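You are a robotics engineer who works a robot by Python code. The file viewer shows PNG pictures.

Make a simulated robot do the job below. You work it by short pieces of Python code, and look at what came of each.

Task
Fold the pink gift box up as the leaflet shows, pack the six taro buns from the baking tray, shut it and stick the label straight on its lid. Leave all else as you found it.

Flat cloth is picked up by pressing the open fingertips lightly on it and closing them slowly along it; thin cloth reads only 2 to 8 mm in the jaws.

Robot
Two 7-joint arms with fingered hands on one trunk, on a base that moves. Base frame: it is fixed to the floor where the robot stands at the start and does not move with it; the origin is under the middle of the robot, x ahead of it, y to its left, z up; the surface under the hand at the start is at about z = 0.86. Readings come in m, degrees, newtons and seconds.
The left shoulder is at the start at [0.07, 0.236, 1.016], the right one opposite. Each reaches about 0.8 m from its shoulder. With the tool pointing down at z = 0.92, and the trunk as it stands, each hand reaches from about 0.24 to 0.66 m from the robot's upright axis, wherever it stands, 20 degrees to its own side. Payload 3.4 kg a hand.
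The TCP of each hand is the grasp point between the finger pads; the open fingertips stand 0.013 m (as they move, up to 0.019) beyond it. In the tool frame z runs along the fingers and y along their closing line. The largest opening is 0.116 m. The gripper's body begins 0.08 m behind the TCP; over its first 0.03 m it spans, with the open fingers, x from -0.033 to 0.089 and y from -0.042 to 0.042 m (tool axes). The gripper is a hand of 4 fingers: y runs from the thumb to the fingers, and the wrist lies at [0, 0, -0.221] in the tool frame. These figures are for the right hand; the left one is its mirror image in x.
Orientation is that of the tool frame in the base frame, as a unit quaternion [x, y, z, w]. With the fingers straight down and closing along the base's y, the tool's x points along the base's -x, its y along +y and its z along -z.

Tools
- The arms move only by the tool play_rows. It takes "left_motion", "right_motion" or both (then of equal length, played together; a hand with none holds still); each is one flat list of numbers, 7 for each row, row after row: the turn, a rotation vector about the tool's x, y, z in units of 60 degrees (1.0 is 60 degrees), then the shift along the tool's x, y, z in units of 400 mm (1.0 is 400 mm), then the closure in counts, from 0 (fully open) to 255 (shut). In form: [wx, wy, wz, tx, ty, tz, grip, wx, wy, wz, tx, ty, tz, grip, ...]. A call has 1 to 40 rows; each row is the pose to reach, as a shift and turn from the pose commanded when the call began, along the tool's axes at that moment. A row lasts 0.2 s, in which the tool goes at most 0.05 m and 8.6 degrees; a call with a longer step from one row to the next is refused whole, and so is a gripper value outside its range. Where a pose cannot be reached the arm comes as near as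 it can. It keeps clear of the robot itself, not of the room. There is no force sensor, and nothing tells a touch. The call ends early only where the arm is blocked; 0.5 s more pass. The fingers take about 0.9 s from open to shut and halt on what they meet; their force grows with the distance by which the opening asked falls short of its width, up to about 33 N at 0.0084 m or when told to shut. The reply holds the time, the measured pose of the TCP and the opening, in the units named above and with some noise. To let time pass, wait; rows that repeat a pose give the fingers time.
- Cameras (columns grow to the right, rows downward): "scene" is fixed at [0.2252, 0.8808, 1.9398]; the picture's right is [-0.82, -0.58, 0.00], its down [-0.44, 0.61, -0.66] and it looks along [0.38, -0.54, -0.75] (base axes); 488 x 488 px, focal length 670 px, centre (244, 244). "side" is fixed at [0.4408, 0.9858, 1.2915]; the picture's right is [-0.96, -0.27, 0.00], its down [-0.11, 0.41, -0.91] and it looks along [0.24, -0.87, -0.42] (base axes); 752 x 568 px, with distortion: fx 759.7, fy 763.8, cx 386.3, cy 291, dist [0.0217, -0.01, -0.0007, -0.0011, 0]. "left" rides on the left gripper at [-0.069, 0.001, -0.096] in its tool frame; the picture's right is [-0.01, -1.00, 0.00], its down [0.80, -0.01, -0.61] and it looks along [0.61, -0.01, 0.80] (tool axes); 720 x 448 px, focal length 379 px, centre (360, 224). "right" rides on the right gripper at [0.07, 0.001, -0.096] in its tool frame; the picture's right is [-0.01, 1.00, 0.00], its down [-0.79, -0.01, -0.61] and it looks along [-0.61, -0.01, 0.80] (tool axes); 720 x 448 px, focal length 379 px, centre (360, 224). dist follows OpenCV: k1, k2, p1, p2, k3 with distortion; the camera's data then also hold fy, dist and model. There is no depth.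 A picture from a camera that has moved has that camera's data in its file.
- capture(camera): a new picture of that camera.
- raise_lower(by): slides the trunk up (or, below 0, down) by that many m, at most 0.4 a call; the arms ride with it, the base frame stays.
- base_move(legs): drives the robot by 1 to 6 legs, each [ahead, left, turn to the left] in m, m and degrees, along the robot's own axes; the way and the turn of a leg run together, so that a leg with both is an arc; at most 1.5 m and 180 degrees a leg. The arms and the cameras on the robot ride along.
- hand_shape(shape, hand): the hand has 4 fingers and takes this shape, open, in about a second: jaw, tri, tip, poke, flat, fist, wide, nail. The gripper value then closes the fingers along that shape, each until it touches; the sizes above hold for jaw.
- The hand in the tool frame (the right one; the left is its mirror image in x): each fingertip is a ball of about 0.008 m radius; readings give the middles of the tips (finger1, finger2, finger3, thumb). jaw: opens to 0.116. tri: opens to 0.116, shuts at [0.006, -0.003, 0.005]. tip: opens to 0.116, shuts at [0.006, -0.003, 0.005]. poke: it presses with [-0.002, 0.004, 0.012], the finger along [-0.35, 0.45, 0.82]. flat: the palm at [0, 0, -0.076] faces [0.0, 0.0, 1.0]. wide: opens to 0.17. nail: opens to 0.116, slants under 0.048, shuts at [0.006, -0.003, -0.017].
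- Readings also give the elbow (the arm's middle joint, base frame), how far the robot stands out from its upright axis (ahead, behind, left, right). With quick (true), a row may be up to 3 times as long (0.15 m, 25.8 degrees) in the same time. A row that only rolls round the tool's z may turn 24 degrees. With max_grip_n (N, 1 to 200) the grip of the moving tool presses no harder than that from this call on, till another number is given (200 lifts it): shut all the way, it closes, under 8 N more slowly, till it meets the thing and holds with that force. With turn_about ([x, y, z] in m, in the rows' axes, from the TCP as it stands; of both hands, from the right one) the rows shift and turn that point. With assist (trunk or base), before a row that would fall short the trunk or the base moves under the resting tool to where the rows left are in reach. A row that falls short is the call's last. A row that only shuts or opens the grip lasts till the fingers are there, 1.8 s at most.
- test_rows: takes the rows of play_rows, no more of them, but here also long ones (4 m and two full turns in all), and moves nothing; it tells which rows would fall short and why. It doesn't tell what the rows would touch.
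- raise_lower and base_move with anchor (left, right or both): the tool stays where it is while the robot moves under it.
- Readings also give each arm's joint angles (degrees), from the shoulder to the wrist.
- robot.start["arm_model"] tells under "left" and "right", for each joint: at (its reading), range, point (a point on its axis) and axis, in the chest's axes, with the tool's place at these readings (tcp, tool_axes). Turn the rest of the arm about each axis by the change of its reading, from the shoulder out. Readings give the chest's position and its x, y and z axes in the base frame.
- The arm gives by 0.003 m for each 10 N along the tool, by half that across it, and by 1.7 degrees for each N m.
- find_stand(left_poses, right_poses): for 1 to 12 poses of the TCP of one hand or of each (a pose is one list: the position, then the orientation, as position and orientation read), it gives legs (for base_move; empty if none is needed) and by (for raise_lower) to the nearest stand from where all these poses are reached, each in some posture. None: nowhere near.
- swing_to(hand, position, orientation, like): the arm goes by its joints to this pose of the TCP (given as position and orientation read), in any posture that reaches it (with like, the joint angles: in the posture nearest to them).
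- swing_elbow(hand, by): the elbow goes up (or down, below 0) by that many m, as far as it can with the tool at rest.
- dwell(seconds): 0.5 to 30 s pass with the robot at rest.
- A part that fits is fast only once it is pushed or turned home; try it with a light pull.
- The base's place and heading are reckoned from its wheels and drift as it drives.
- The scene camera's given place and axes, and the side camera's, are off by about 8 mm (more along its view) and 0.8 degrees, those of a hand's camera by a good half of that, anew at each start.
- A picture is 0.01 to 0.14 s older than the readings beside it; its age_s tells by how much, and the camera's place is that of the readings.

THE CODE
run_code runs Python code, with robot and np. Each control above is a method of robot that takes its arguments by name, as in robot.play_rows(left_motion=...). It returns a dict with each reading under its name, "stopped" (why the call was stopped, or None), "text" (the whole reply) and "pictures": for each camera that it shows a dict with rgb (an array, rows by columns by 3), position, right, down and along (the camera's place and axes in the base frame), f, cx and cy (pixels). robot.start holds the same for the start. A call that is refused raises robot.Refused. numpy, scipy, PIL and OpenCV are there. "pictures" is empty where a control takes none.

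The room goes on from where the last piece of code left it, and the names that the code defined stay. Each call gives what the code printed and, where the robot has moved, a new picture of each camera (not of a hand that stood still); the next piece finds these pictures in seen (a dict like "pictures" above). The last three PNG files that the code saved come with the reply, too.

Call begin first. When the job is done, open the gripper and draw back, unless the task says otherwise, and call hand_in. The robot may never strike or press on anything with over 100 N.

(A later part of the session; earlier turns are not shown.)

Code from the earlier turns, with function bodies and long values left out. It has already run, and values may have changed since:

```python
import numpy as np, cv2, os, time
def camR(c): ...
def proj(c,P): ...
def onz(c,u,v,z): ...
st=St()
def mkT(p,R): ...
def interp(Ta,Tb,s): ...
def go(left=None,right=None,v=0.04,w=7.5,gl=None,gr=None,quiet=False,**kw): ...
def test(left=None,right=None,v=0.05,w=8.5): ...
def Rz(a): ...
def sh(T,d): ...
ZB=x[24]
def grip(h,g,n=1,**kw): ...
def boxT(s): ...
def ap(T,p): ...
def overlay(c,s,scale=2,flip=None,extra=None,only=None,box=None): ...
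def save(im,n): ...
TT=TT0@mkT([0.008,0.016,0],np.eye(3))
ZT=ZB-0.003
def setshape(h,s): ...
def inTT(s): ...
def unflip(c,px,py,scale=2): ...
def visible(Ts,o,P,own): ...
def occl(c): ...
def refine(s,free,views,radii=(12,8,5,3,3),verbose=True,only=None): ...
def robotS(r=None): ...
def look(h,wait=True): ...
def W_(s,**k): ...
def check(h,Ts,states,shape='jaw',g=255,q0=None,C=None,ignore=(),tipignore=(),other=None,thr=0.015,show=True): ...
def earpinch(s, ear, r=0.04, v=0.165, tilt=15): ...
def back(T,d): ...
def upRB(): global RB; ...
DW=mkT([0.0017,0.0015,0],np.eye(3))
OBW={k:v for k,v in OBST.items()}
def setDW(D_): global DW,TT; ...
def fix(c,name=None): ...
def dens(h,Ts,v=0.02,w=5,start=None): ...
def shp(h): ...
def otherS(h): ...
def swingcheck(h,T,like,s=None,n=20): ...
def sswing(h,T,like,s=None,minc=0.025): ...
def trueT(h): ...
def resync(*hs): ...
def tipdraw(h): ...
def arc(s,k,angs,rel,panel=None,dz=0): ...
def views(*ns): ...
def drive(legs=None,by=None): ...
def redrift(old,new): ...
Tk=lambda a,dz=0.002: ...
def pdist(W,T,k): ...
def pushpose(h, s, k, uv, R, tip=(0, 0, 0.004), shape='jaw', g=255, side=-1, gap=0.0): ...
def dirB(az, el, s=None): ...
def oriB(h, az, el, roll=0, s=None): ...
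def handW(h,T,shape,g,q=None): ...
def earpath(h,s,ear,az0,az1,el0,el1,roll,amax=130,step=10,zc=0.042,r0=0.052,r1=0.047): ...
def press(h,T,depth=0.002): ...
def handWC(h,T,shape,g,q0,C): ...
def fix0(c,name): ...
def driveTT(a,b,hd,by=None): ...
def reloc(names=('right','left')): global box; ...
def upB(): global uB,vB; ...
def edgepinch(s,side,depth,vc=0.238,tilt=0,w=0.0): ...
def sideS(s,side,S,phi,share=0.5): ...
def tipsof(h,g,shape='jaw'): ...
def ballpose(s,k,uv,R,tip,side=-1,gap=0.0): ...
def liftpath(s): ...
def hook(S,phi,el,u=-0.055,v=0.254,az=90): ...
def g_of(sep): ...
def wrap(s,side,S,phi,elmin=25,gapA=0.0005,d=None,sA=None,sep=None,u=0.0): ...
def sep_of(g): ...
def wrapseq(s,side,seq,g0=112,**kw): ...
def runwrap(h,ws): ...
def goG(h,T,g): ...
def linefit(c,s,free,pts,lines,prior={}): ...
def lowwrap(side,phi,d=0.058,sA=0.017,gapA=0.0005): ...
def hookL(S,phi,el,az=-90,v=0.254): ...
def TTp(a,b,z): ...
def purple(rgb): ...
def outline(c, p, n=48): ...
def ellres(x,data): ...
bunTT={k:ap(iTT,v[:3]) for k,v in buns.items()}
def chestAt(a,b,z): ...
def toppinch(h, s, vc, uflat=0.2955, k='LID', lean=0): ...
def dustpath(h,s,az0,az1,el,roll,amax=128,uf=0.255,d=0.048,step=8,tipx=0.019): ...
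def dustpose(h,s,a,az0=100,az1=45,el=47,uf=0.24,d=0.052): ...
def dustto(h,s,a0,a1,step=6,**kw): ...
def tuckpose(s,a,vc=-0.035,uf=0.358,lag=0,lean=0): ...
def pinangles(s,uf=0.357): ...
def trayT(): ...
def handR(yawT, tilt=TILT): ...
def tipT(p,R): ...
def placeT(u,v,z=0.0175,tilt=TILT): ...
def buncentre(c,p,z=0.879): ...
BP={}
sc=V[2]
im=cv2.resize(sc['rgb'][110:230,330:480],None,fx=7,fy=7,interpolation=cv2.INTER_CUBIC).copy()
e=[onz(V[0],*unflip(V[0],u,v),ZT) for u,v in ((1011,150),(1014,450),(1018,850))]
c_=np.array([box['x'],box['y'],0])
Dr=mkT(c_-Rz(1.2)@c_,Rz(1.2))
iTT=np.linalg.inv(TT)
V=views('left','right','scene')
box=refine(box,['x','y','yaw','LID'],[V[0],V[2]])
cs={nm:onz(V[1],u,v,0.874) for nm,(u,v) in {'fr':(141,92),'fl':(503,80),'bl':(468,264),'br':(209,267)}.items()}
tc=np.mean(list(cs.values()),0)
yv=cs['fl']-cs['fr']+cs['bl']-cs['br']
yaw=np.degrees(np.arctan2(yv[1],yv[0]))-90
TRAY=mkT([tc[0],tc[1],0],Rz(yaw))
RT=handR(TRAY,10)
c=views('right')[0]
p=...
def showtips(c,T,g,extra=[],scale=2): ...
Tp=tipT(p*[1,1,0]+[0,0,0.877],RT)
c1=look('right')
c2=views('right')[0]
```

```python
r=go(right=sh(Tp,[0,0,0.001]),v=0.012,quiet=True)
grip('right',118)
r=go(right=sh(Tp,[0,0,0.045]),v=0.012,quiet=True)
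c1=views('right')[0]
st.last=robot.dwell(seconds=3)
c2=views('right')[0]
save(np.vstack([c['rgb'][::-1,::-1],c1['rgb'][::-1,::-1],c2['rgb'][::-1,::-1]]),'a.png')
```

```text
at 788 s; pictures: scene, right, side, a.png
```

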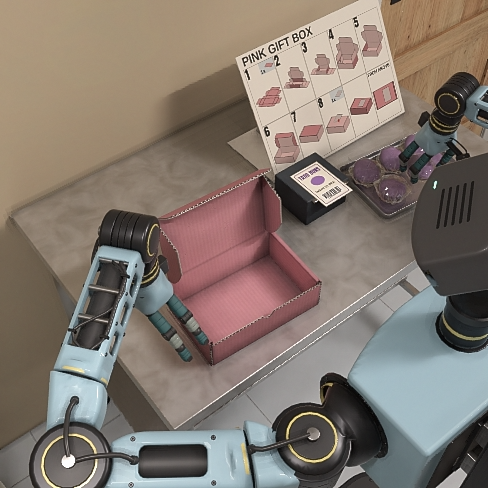

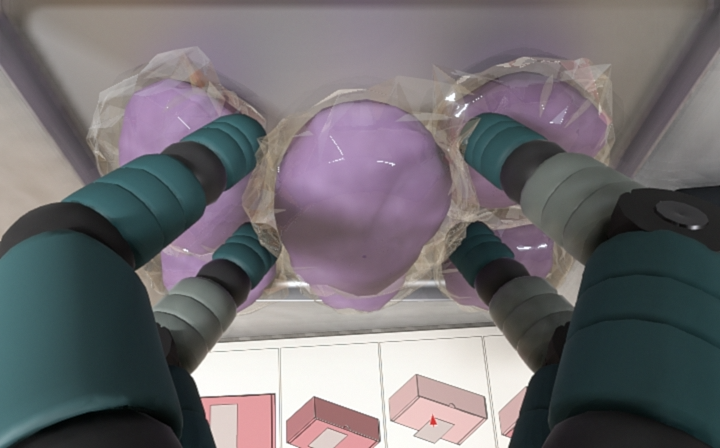

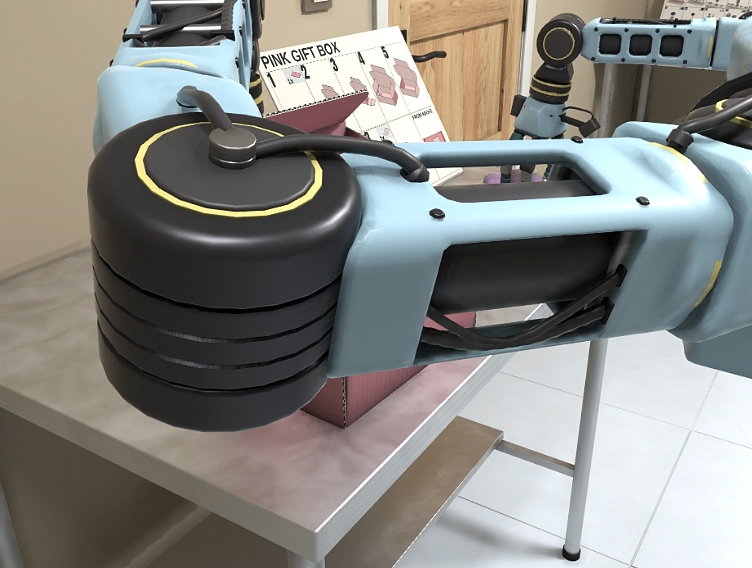

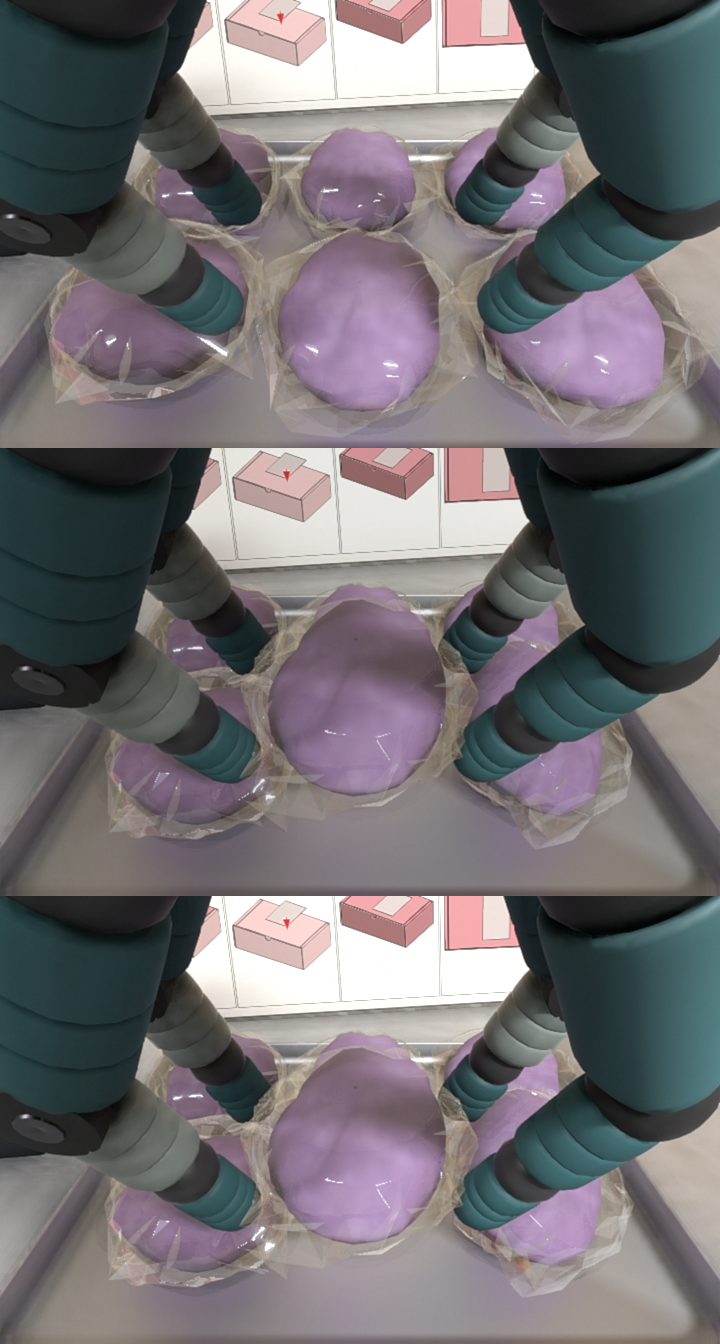

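```python
print(st.last['right_finger_gap'],st.last['right_fingertips'])
grip('right',142,max_grip_n=4)
st.last=robot.dwell(seconds=1)
print(st.last['right_finger_gap'],st.last['right_fingertips'])
r=go(right=sh(Tp,[0,0,0.085]),v=0.012)
c1=views('right')[0]; print(st.last['right_finger_gap'],st.last['right_fingertips'])
save(cv2.resize(c1['rgb'][::-1,::-1],None,fx=2,fy=2,interpolation=cv2.INTER_CUBIC),'a.png')
```

```text
0.0526 [[0.0185, 0.0354, 0.0045], [-0.0181, 0.036, 0.0051], [-0.0193, -0.0342, 0.0052], [0.0188, -0.0323, 0.0046]]
0.0468 [[0.0196, 0.0307, 0.0045], [-0.0187, 0.0335, 0.0052], [-0.0194, -0.0316, 0.0047], [0.0196, -0.0297, 0.0041]]
right p [ 0.5403 -0.2178  0.9673] err mm [-2.3 -0.5  0.4] deg 0.3 gap 0.0474 q [78.2, 81.6, -72.5, 94.0, 85.8, -86.1, -72.5]
0.0474 [[0.0194, 0.0304, 0.0042], [-0.0187, 0.0335, 0.0052], [-0.0199, -0.0334, 0.0048], [0.0196, -0.0297, 0.0041]]
at 794 s; pictures: scene, right, side, a.png
```

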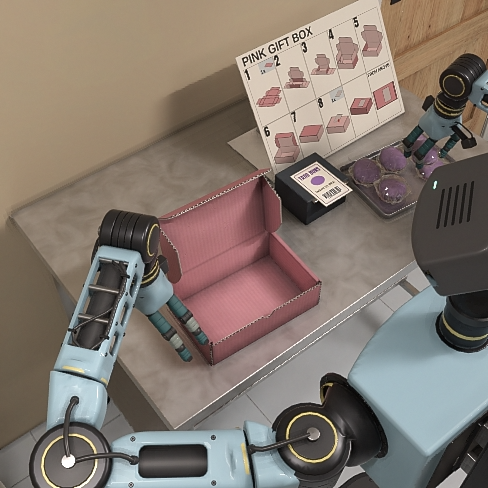

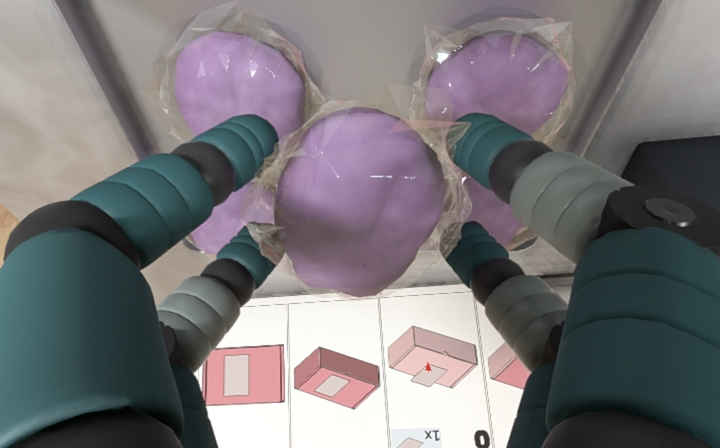

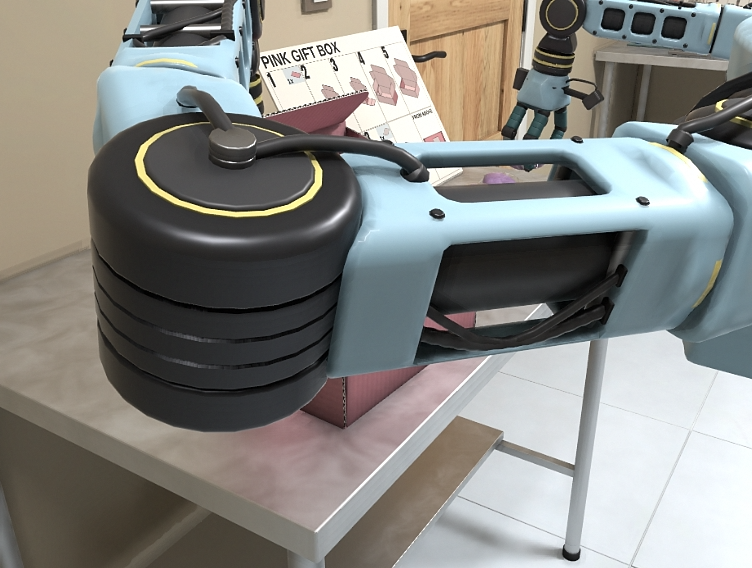

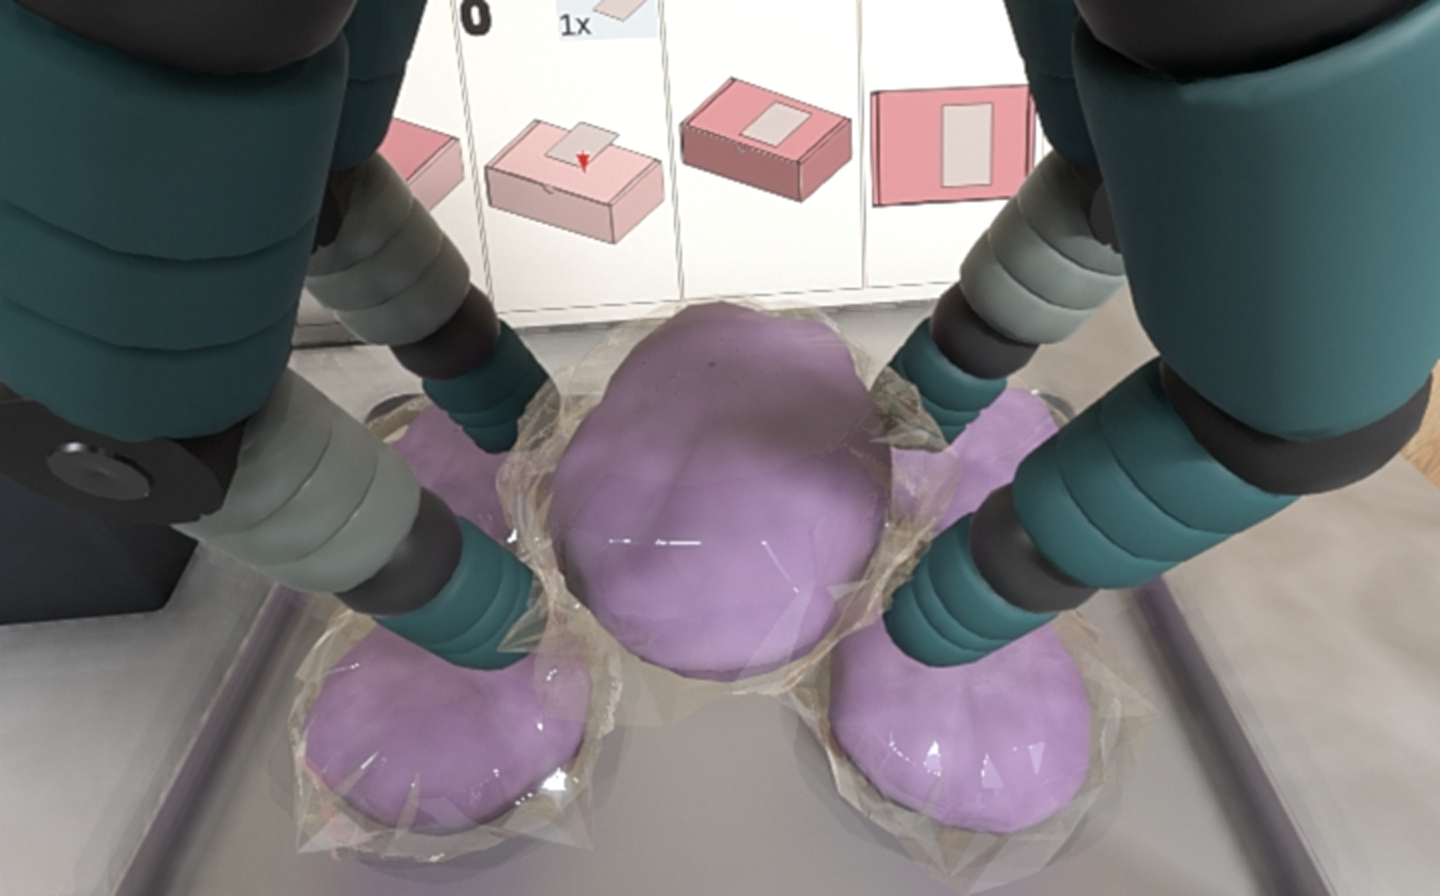

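```python
def carry(u,v,tilt=10):
    R=handR(boxT(box),tilt); pre=placeT(min(u,-0.005),v,0.115,tilt)
    p0=ap(iTT,ap(st.cmd['right'],[0,0,0.005]))
    A=tipT(TTp(min(p0[0],0.12),p0[1]+0.02,0.975),interp(st.cmd['right'],pre,0.2)[:3,:3])
    B=tipT(TTp(0.085,-0.56,0.98),interp(st.cmd['right'],pre,0.6)[:3,:3]); Cc=placeT(-0.035,-0.12,0.118,tilt)
    return [A,B,Cc,pre]
P=carry(0.036,0.036)
check('right',dens('right',P),box,'jaw',142,other=otherS('right'),thr=0.03); print(test(right=P)[:30])
D=[placeT(0.005,0.036,0.07,10),placeT(0.034,0.036,0.035,10),placeT(0.036,0.036,0.018,10)]
check('right',dens('right',D,start=P[-1]),box,'jaw',100,other=otherS('right'),thr=0.03)
r=go(right=P,v=0.025,w=5); resync('right')
V=views('left','right','scene')
t=refine(box,['x','y','yaw'],V)
save(overlay(V[1],box,2),'a.png')
```

```text
IKerr 0.0000 margin 18 q0 [ 78.  83. -72.  98.  86. -87. -69.] q1 [101.   0. -95.  81.  92. -86.  -5.] elbowmin 81
  near: DL 23.3@29 f2.6
every row is in reach
right fi
 IKerr 0.0000 margin 21 q0 [ 90.   0. -86.  81.  79. -93.  -6.] q1 [ 85.  -2. -95.  70.  77. -82. -12.] elbowmin 70
  near: base 6.7@6 f1.13, table 9.7@6 f1.13, DL 13.8@5 f2.6, IL 15.4@6 f1.6, TUCK 15.8@5 wrist, K 16.2@6 f3.13, PL 17.3@5 f1.6, LID 17.9@6 plate, KL 18.3@6 f2.6, SL 22.4@6 f1.6, FL 23.0@6 f1.6
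right p [0.68   0.3134 0.9836] err mm [-1.9  0.3  1.9] deg 0.2 gap 0.0474 q [88.6, 1.2, -81.3, 83.3, 77.4, -97.7, -5.7]
resync right [-1.3  0.5  0.7] 0.18
refine x=0.6739(0.2) y=0.2776(0.2) yaw=-20.8(0.1) | n 291 med 0.70
at 804 s; pictures: scene, right, side, a.png
```

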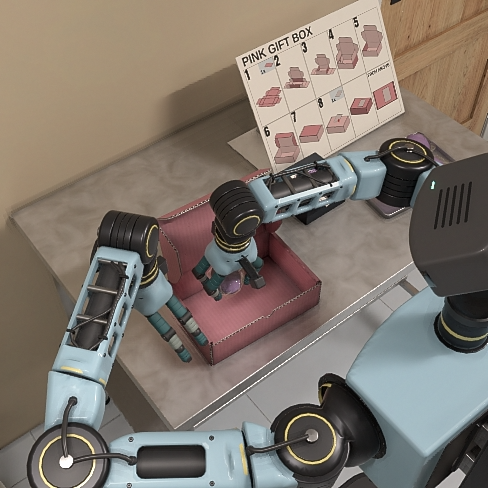

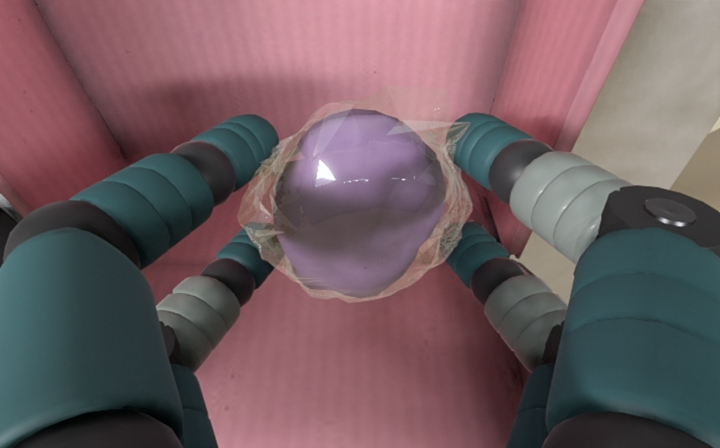

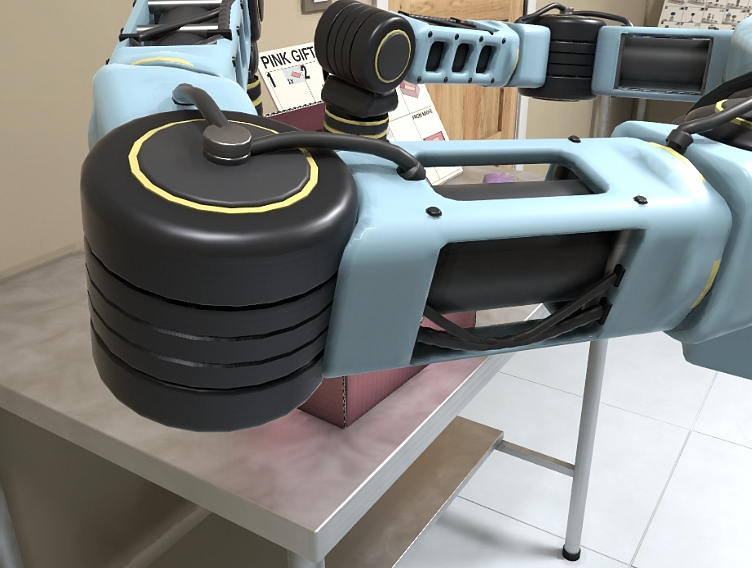

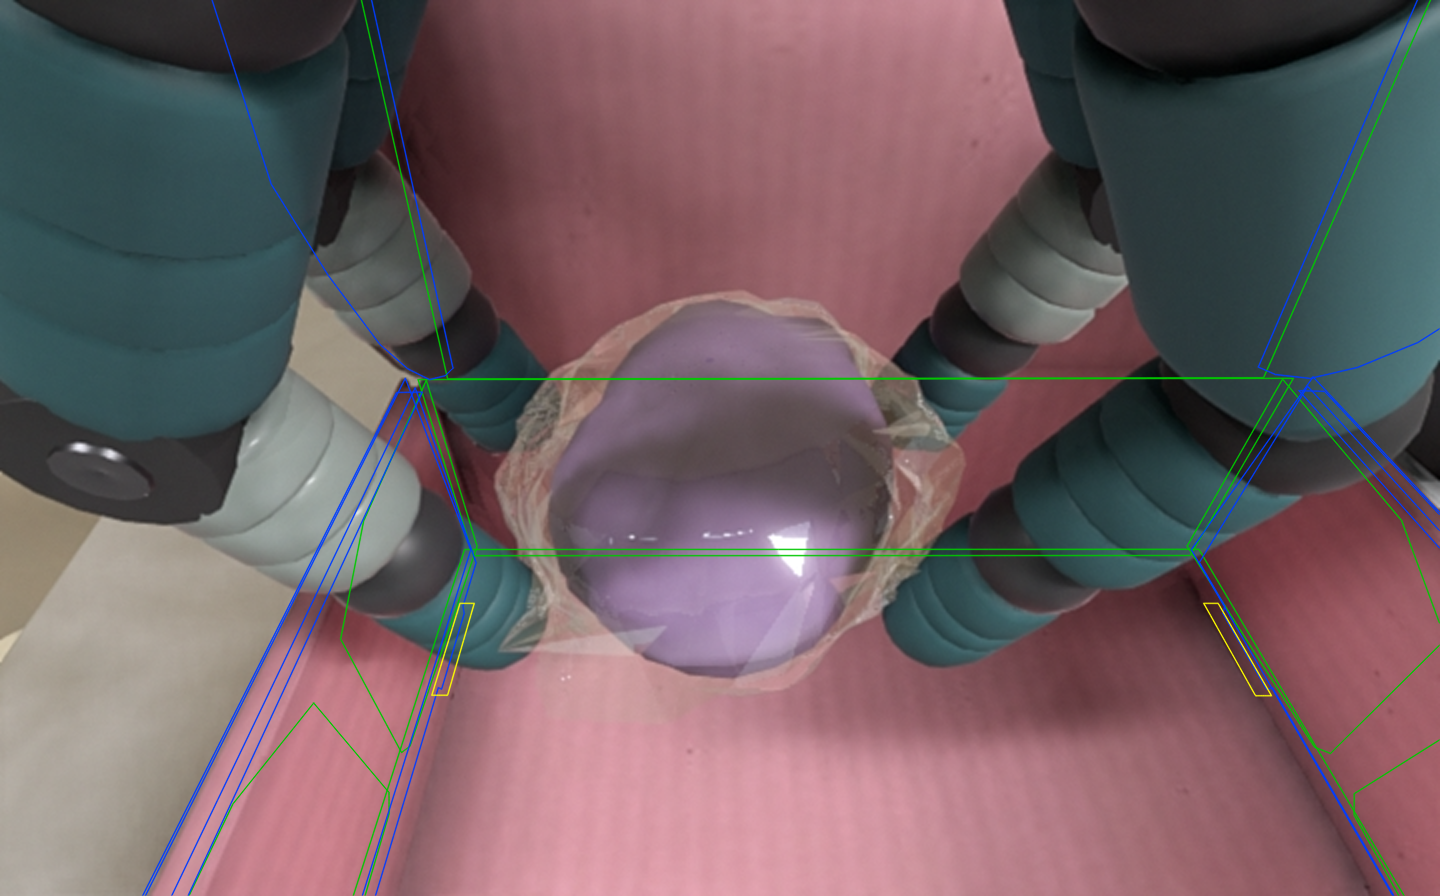

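```python
box=W_(t); upB()
D=[placeT(0.005,0.036,0.07,10),placeT(0.034,0.036,0.035,10),placeT(0.037,0.036,0.017,10)]
r=go(right=D,v=0.012)
grip('right',92,max_grip_n=10); print(st.last['right_fingertips'])
r=go(right=[placeT(0.032,0.034,0.055,10),placeT(0.01,0.02,0.075,10)],v=0.012)
V=views('left','right','scene')
def bunin(c,u,v):
    p=ap(boxT(box),[u,v,0.019])
    for it in range(3): p=buncentre(c,p,ZB+0.019)
    return ap(np.linalg.inv(boxT(box)),p)[:2]
print(np.round(bunin(V[1],0.037,0.036),4),np.round(bunin(V[0],0.037,0.036),4))
save(overlay(V[1],box,2),'a.png')
```

```text
right p [0.7182 0.297  0.8845] err mm [-2.3 -1.4  0.8] deg 0.2 gap 0.0474 q [80.3, -0.2, -88.8, 72.7, 70.4, -85.8, -12.7]
[[0.0194, 0.045, 0.0055], [-0.0202, 0.0445, 0.0047], [-0.019, -0.0448, 0.0056], [0.0195, -0.0448, 0.0055]]
right p [0.6877 0.2904 0.9402] err mm [-1.9 -2.6 -1.5] deg 0.5 gap 0.0756 q [84.5, 5.3, -85.0, 85.0, 73.9, -92.5, -7.3]
[0.0337 0.032 ] [0.0291 0.0339]
at 813 s; pictures: scene, right, side, a.png
```

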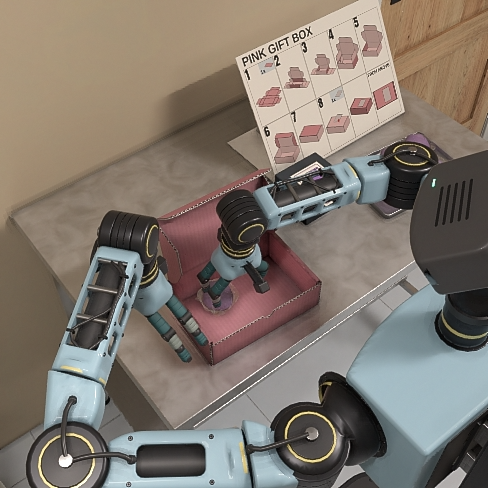

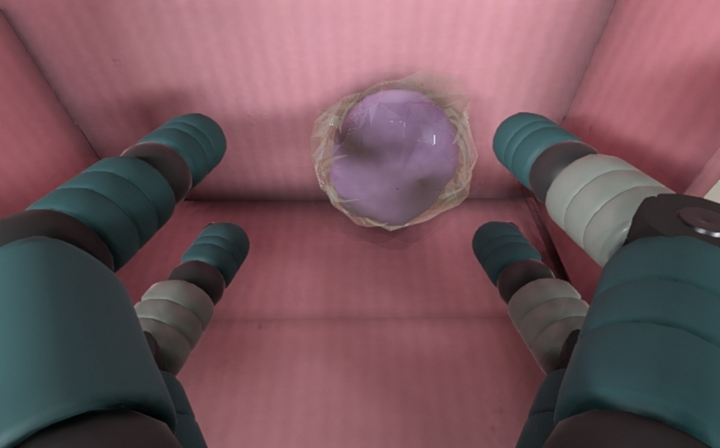

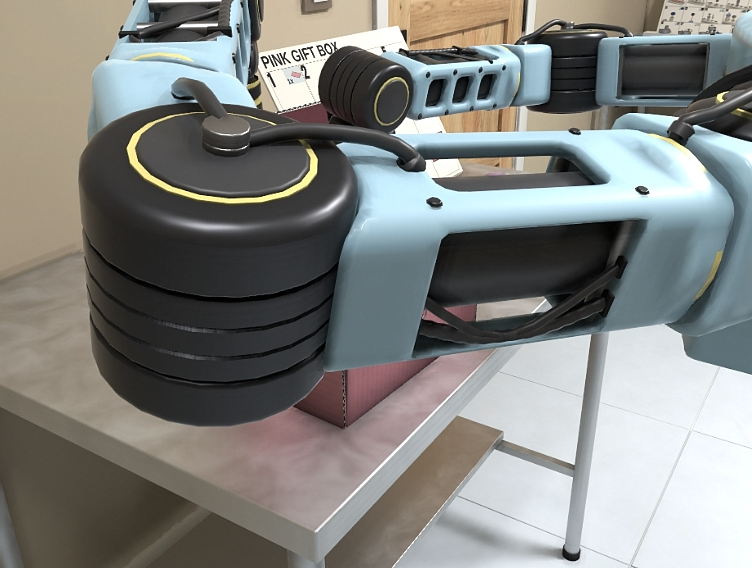

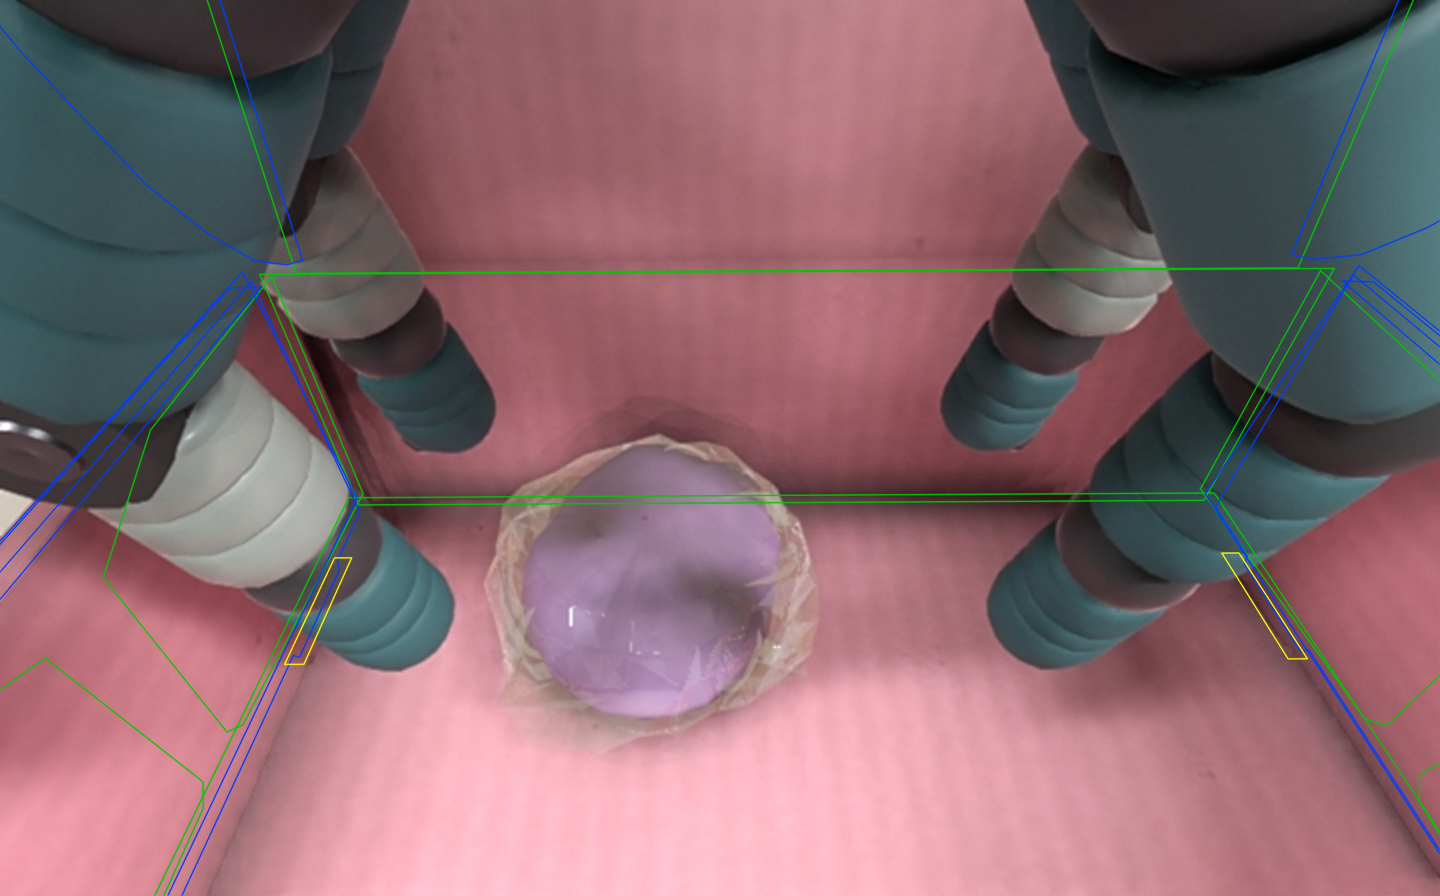

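```python
r=go(right=placeT(0.02,-0.030,0.075,10),v=0.02,quiet=True)
grip('right',235,max_grip_n=10)
Ps=[placeT(0.033,-0.030,0.05,10),placeT(0.033,-0.030,0.0145,10),placeT(0.037,0.012,0.0145,10)]
check('right',dens('right',Ps),box,'jaw',235,thr=0.015)
r=go(right=Ps[:2],v=0.015,quiet=True); resync('right')
r=go(right=Ps[2],v=0.004)
V=views('left','right')
print(np.round(bunin(V[0],0.035,0.06),4))
save(overlay(V[1],box,2),'a.png'); save(overlay(V[0],box,2),'b.png')
```

```text
IKerr 0.0000 margin 27 q0 [ 86.  14. -89.  89.  76. -88. -11.] q1 [ 83.   4. -94.  76.  75. -82. -12.] elbowmin 76
  near: base 3.2@3 f1.13, table 6.2@3 f1.13
resync right [-1.2 -1.3  1.3] 0.19
right p [0.7113 0.2767 0.8806] err mm [-0.6  0.7 -0.6] deg 0.4 gap 0.0098 q [79.3, 4.4, -88.6, 77.3, 69.7, -85.9, -13.2]
[0.0168 0.0652]
at 821 s; pictures: scene, right, side, a.png, b.png
```

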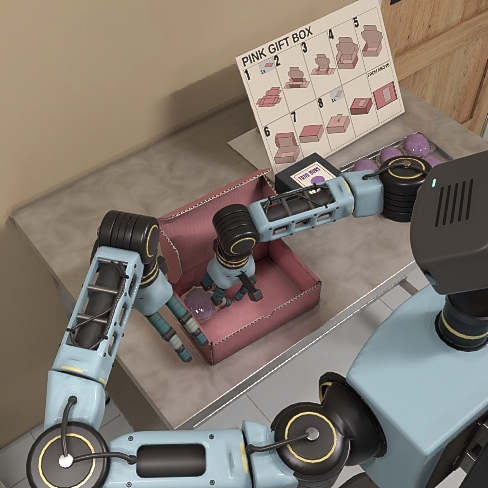

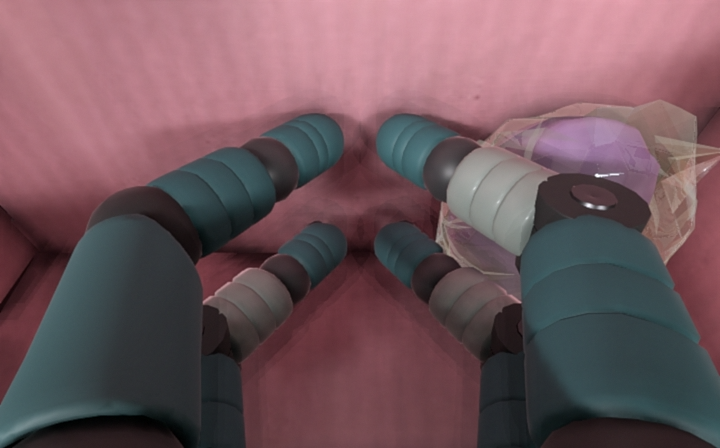

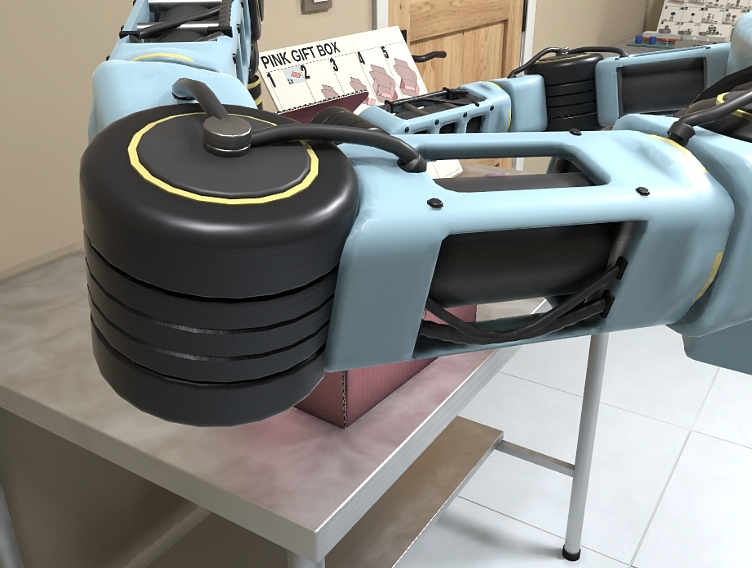

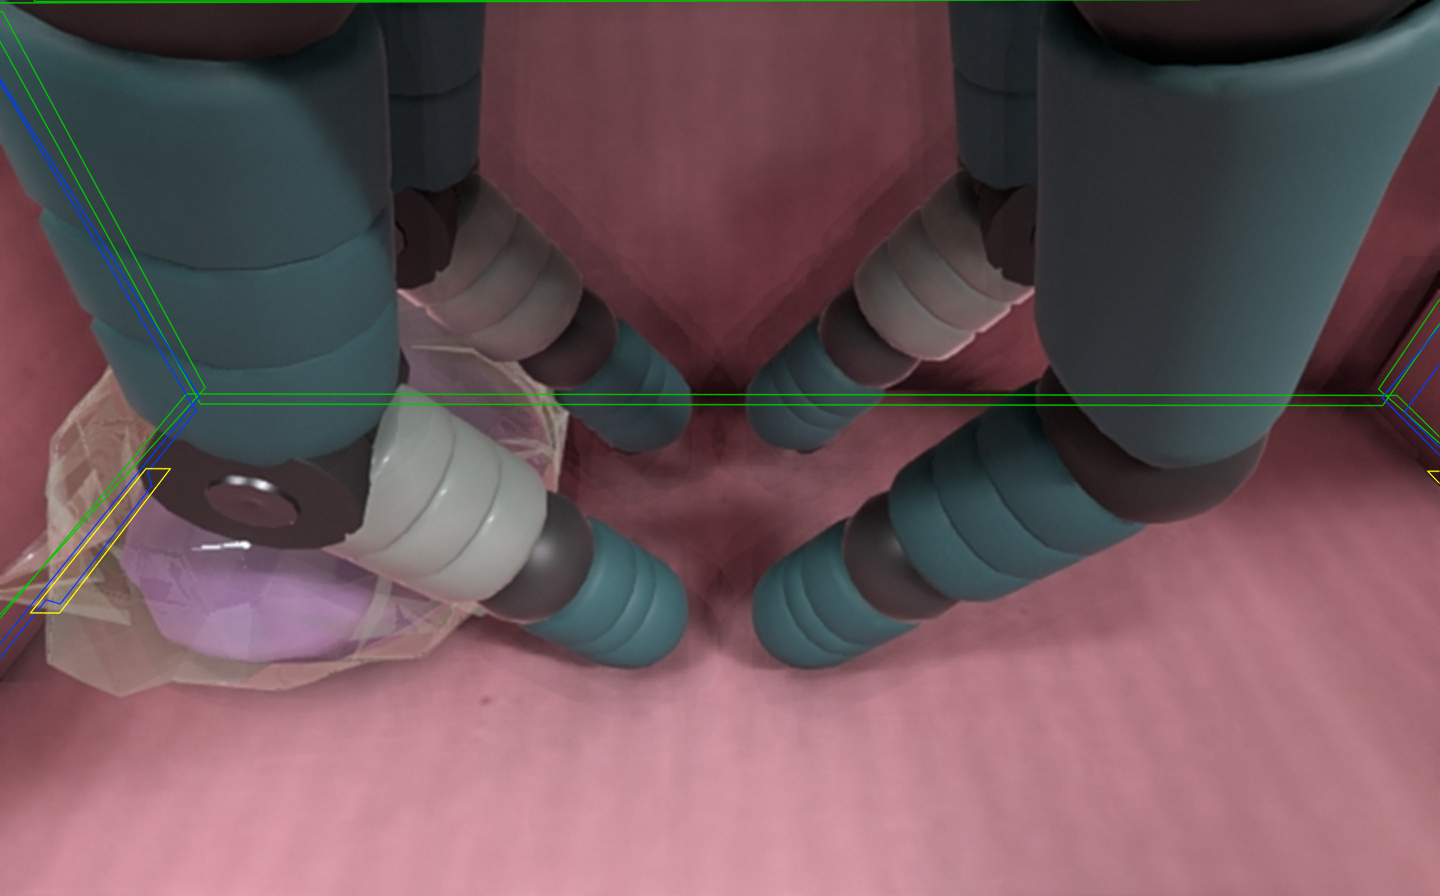

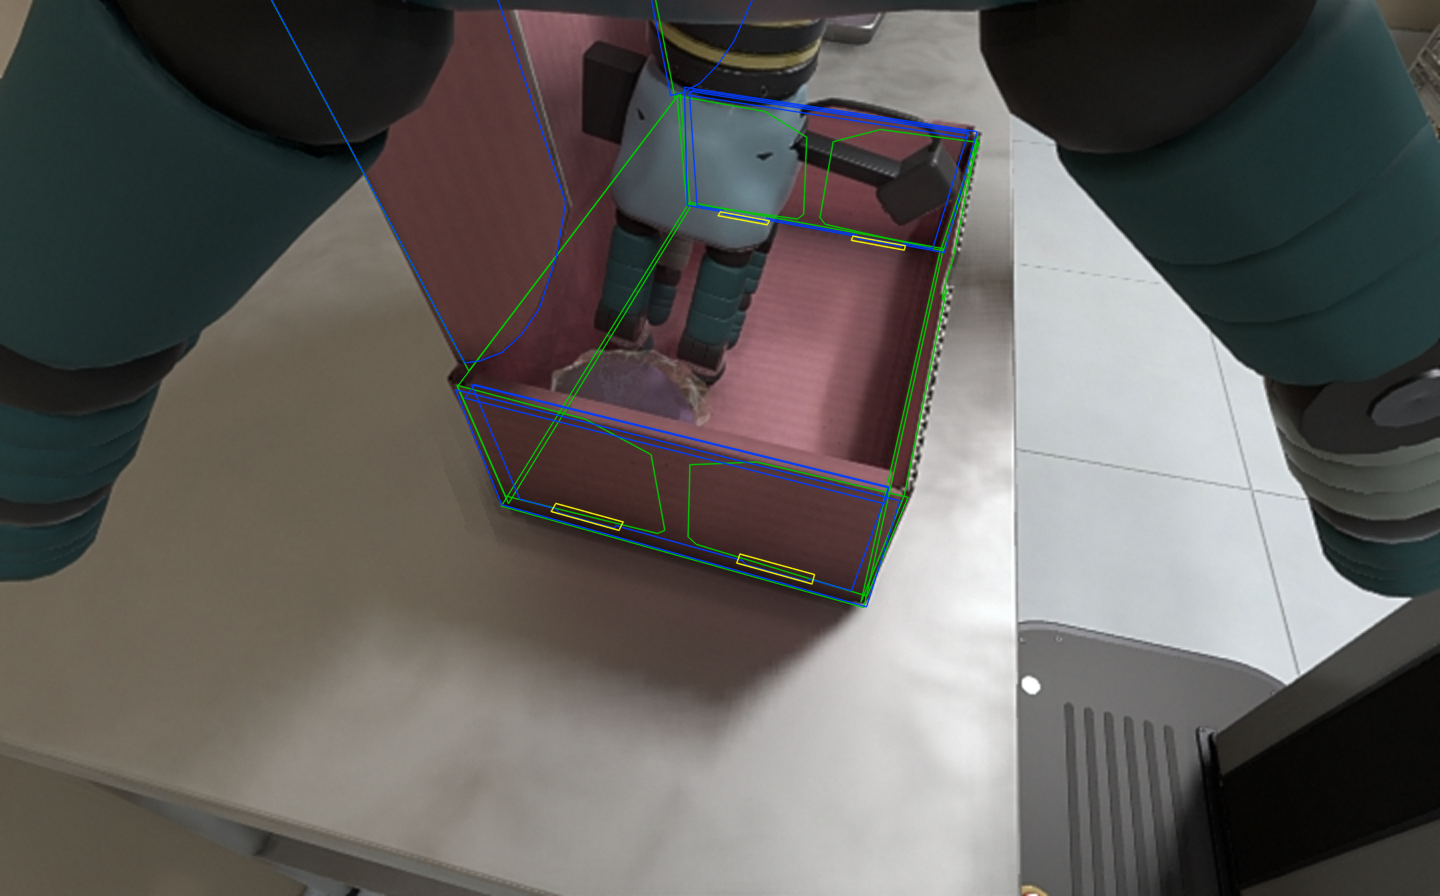

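```python
r=go(right=placeT(0.038,0.019,0.0145,10),v=0.003,quiet=True)
r=go(right=[placeT(0.036,0.005,0.02,10),placeT(0.0,0.0,0.09,10)],v=0.015,quiet=True)
grip('right',60)
r=go(right=placeT(-0.02,0.02,0.115,10),v=0.02,quiet=True)
V=views('left','right','scene')
box=refine(box,['x','y','yaw'],V); upB()
print(np.round(bunin(V[1],0.037,0.07),4))
save(overlay(V[1],box,2),'a.png')
```

```text
refine x=0.6741(0.2) y=0.2781(0.2) yaw=-21.0(0.1) | n 295 med 0.72
[0.04   0.0758]
at 827 s; pictures: scene, right, side, a.png
```

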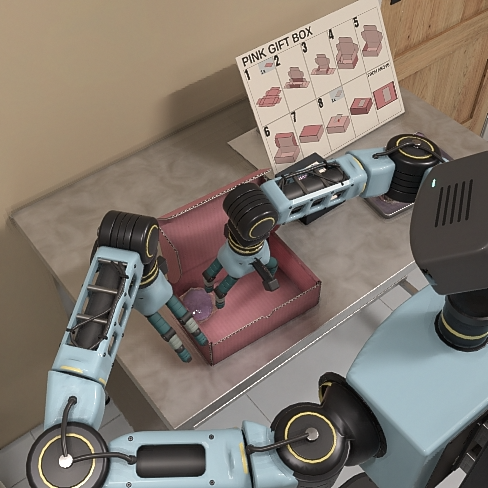

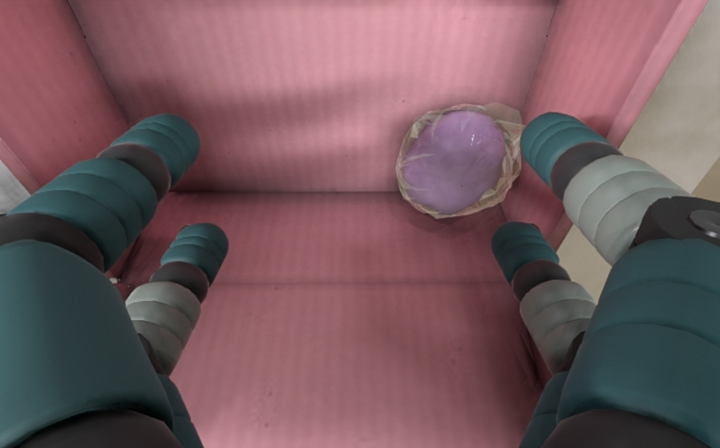

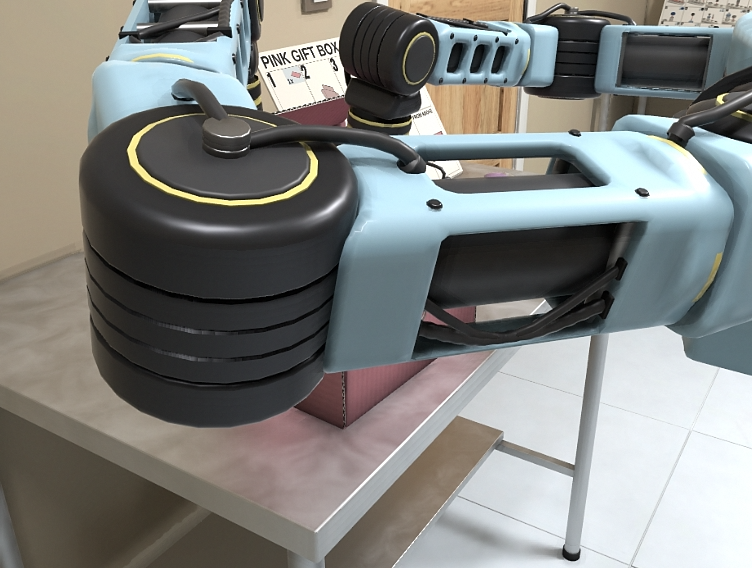

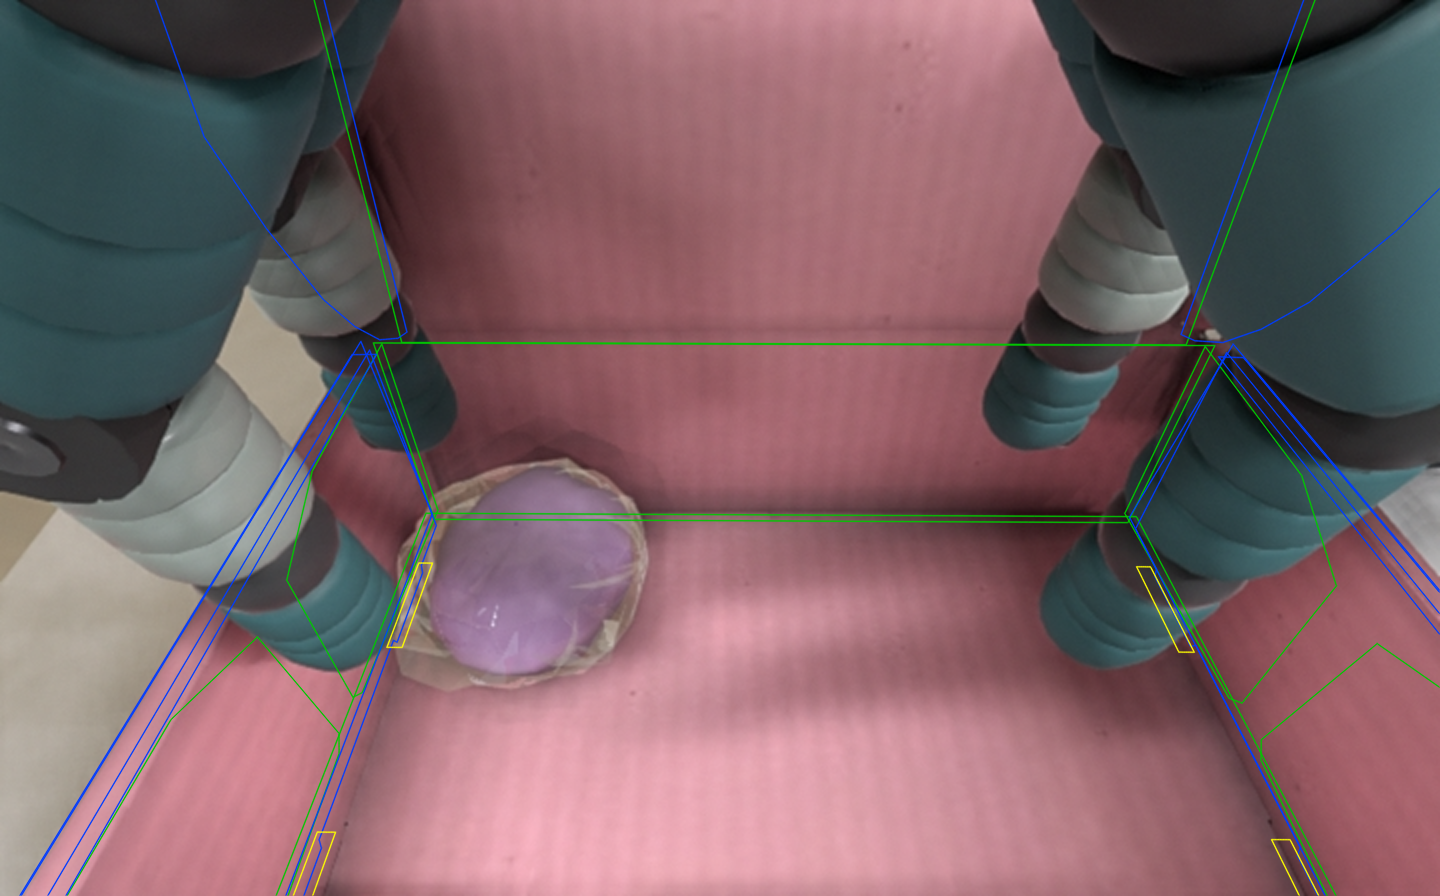

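```python
def totray(k,g=112):
    Tp=tipT(BP[k]*[1,1,0]+[0,0,0.877],RT)
    P=[placeT(-0.035,-0.12,0.118,10),tipT(TTp(0.085,-0.56,0.98),RT),tipT(TTp(0.11,-0.72,0.98),RT)]
    r=go(right=P,v=0.04,quiet=True); assert not r['bad']
def hover(k,g=110,dz=0.042):
    Tp=tipT(BP[k]*[1,1,0]+[0,0,0.877],RT)
    if abs(st.grip['right']-g)>3:
        if st.grip['right']>g: grip('right',g-25,max_grip_n=10)
        grip('right',g,max_grip_n=10)
    r=go(right=[sh(Tp,[0,0,0.09]),sh(Tp,[0,0,dz])],v=0.025,quiet=True); assert not r['bad']; resync('right')
    c=views('right')[0]; p=BP[k]
    for it in range(3): p=buncentre(c,p)
    print(k,'moved',np.round((p-BP[k])*1000,1),'in tray',np.round(ap(np.linalg.inv(TRAY),p)[:2],4)); BP[k]=p
    return c,p
totray('BM')
grip('right',20); c=views('right')[0]
for k in ('BL','BM','BR','FL','FR'):
    p=BP[k]
    for it in range(3): p=buncentre(c,p)
    print(k,np.round((p-BP[k])*1000,1),np.round(ap(np.linalg.inv(TRAY),p)[:2],4)); BP[k]=p
save(cv2.resize(c['rgb'][::-1,::-1],None,fx=1.5,fy=1.5),'b.png')
c,p=hover('BM')
save(showtips(c,tipT(p*[1,1,0]+[0,0,0.877],RT),112,[p]),'a.png')
```

```text
BL [ 2.4 -0.4  0. ] [0.048  0.0766]
BM [ 0.5 -0.5  0. ] [ 0.0457 -0.002 ]
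BR [ 8.5 -5.1  0. ] [ 0.0548 -0.0812]
FL [ -2.8 -12.9   0. ] [-0.0316  0.0607]
FR [21.4 13.4  0. ] [-0.0247 -0.059 ]
resync right [-0.3 -0.7 -0.4] 0.55
BM moved [-2.1  1.7  0. ] in tray [ 0.0431 -0.0012]
at 836 s; pictures: scene, right, side, b.png, a.png
```

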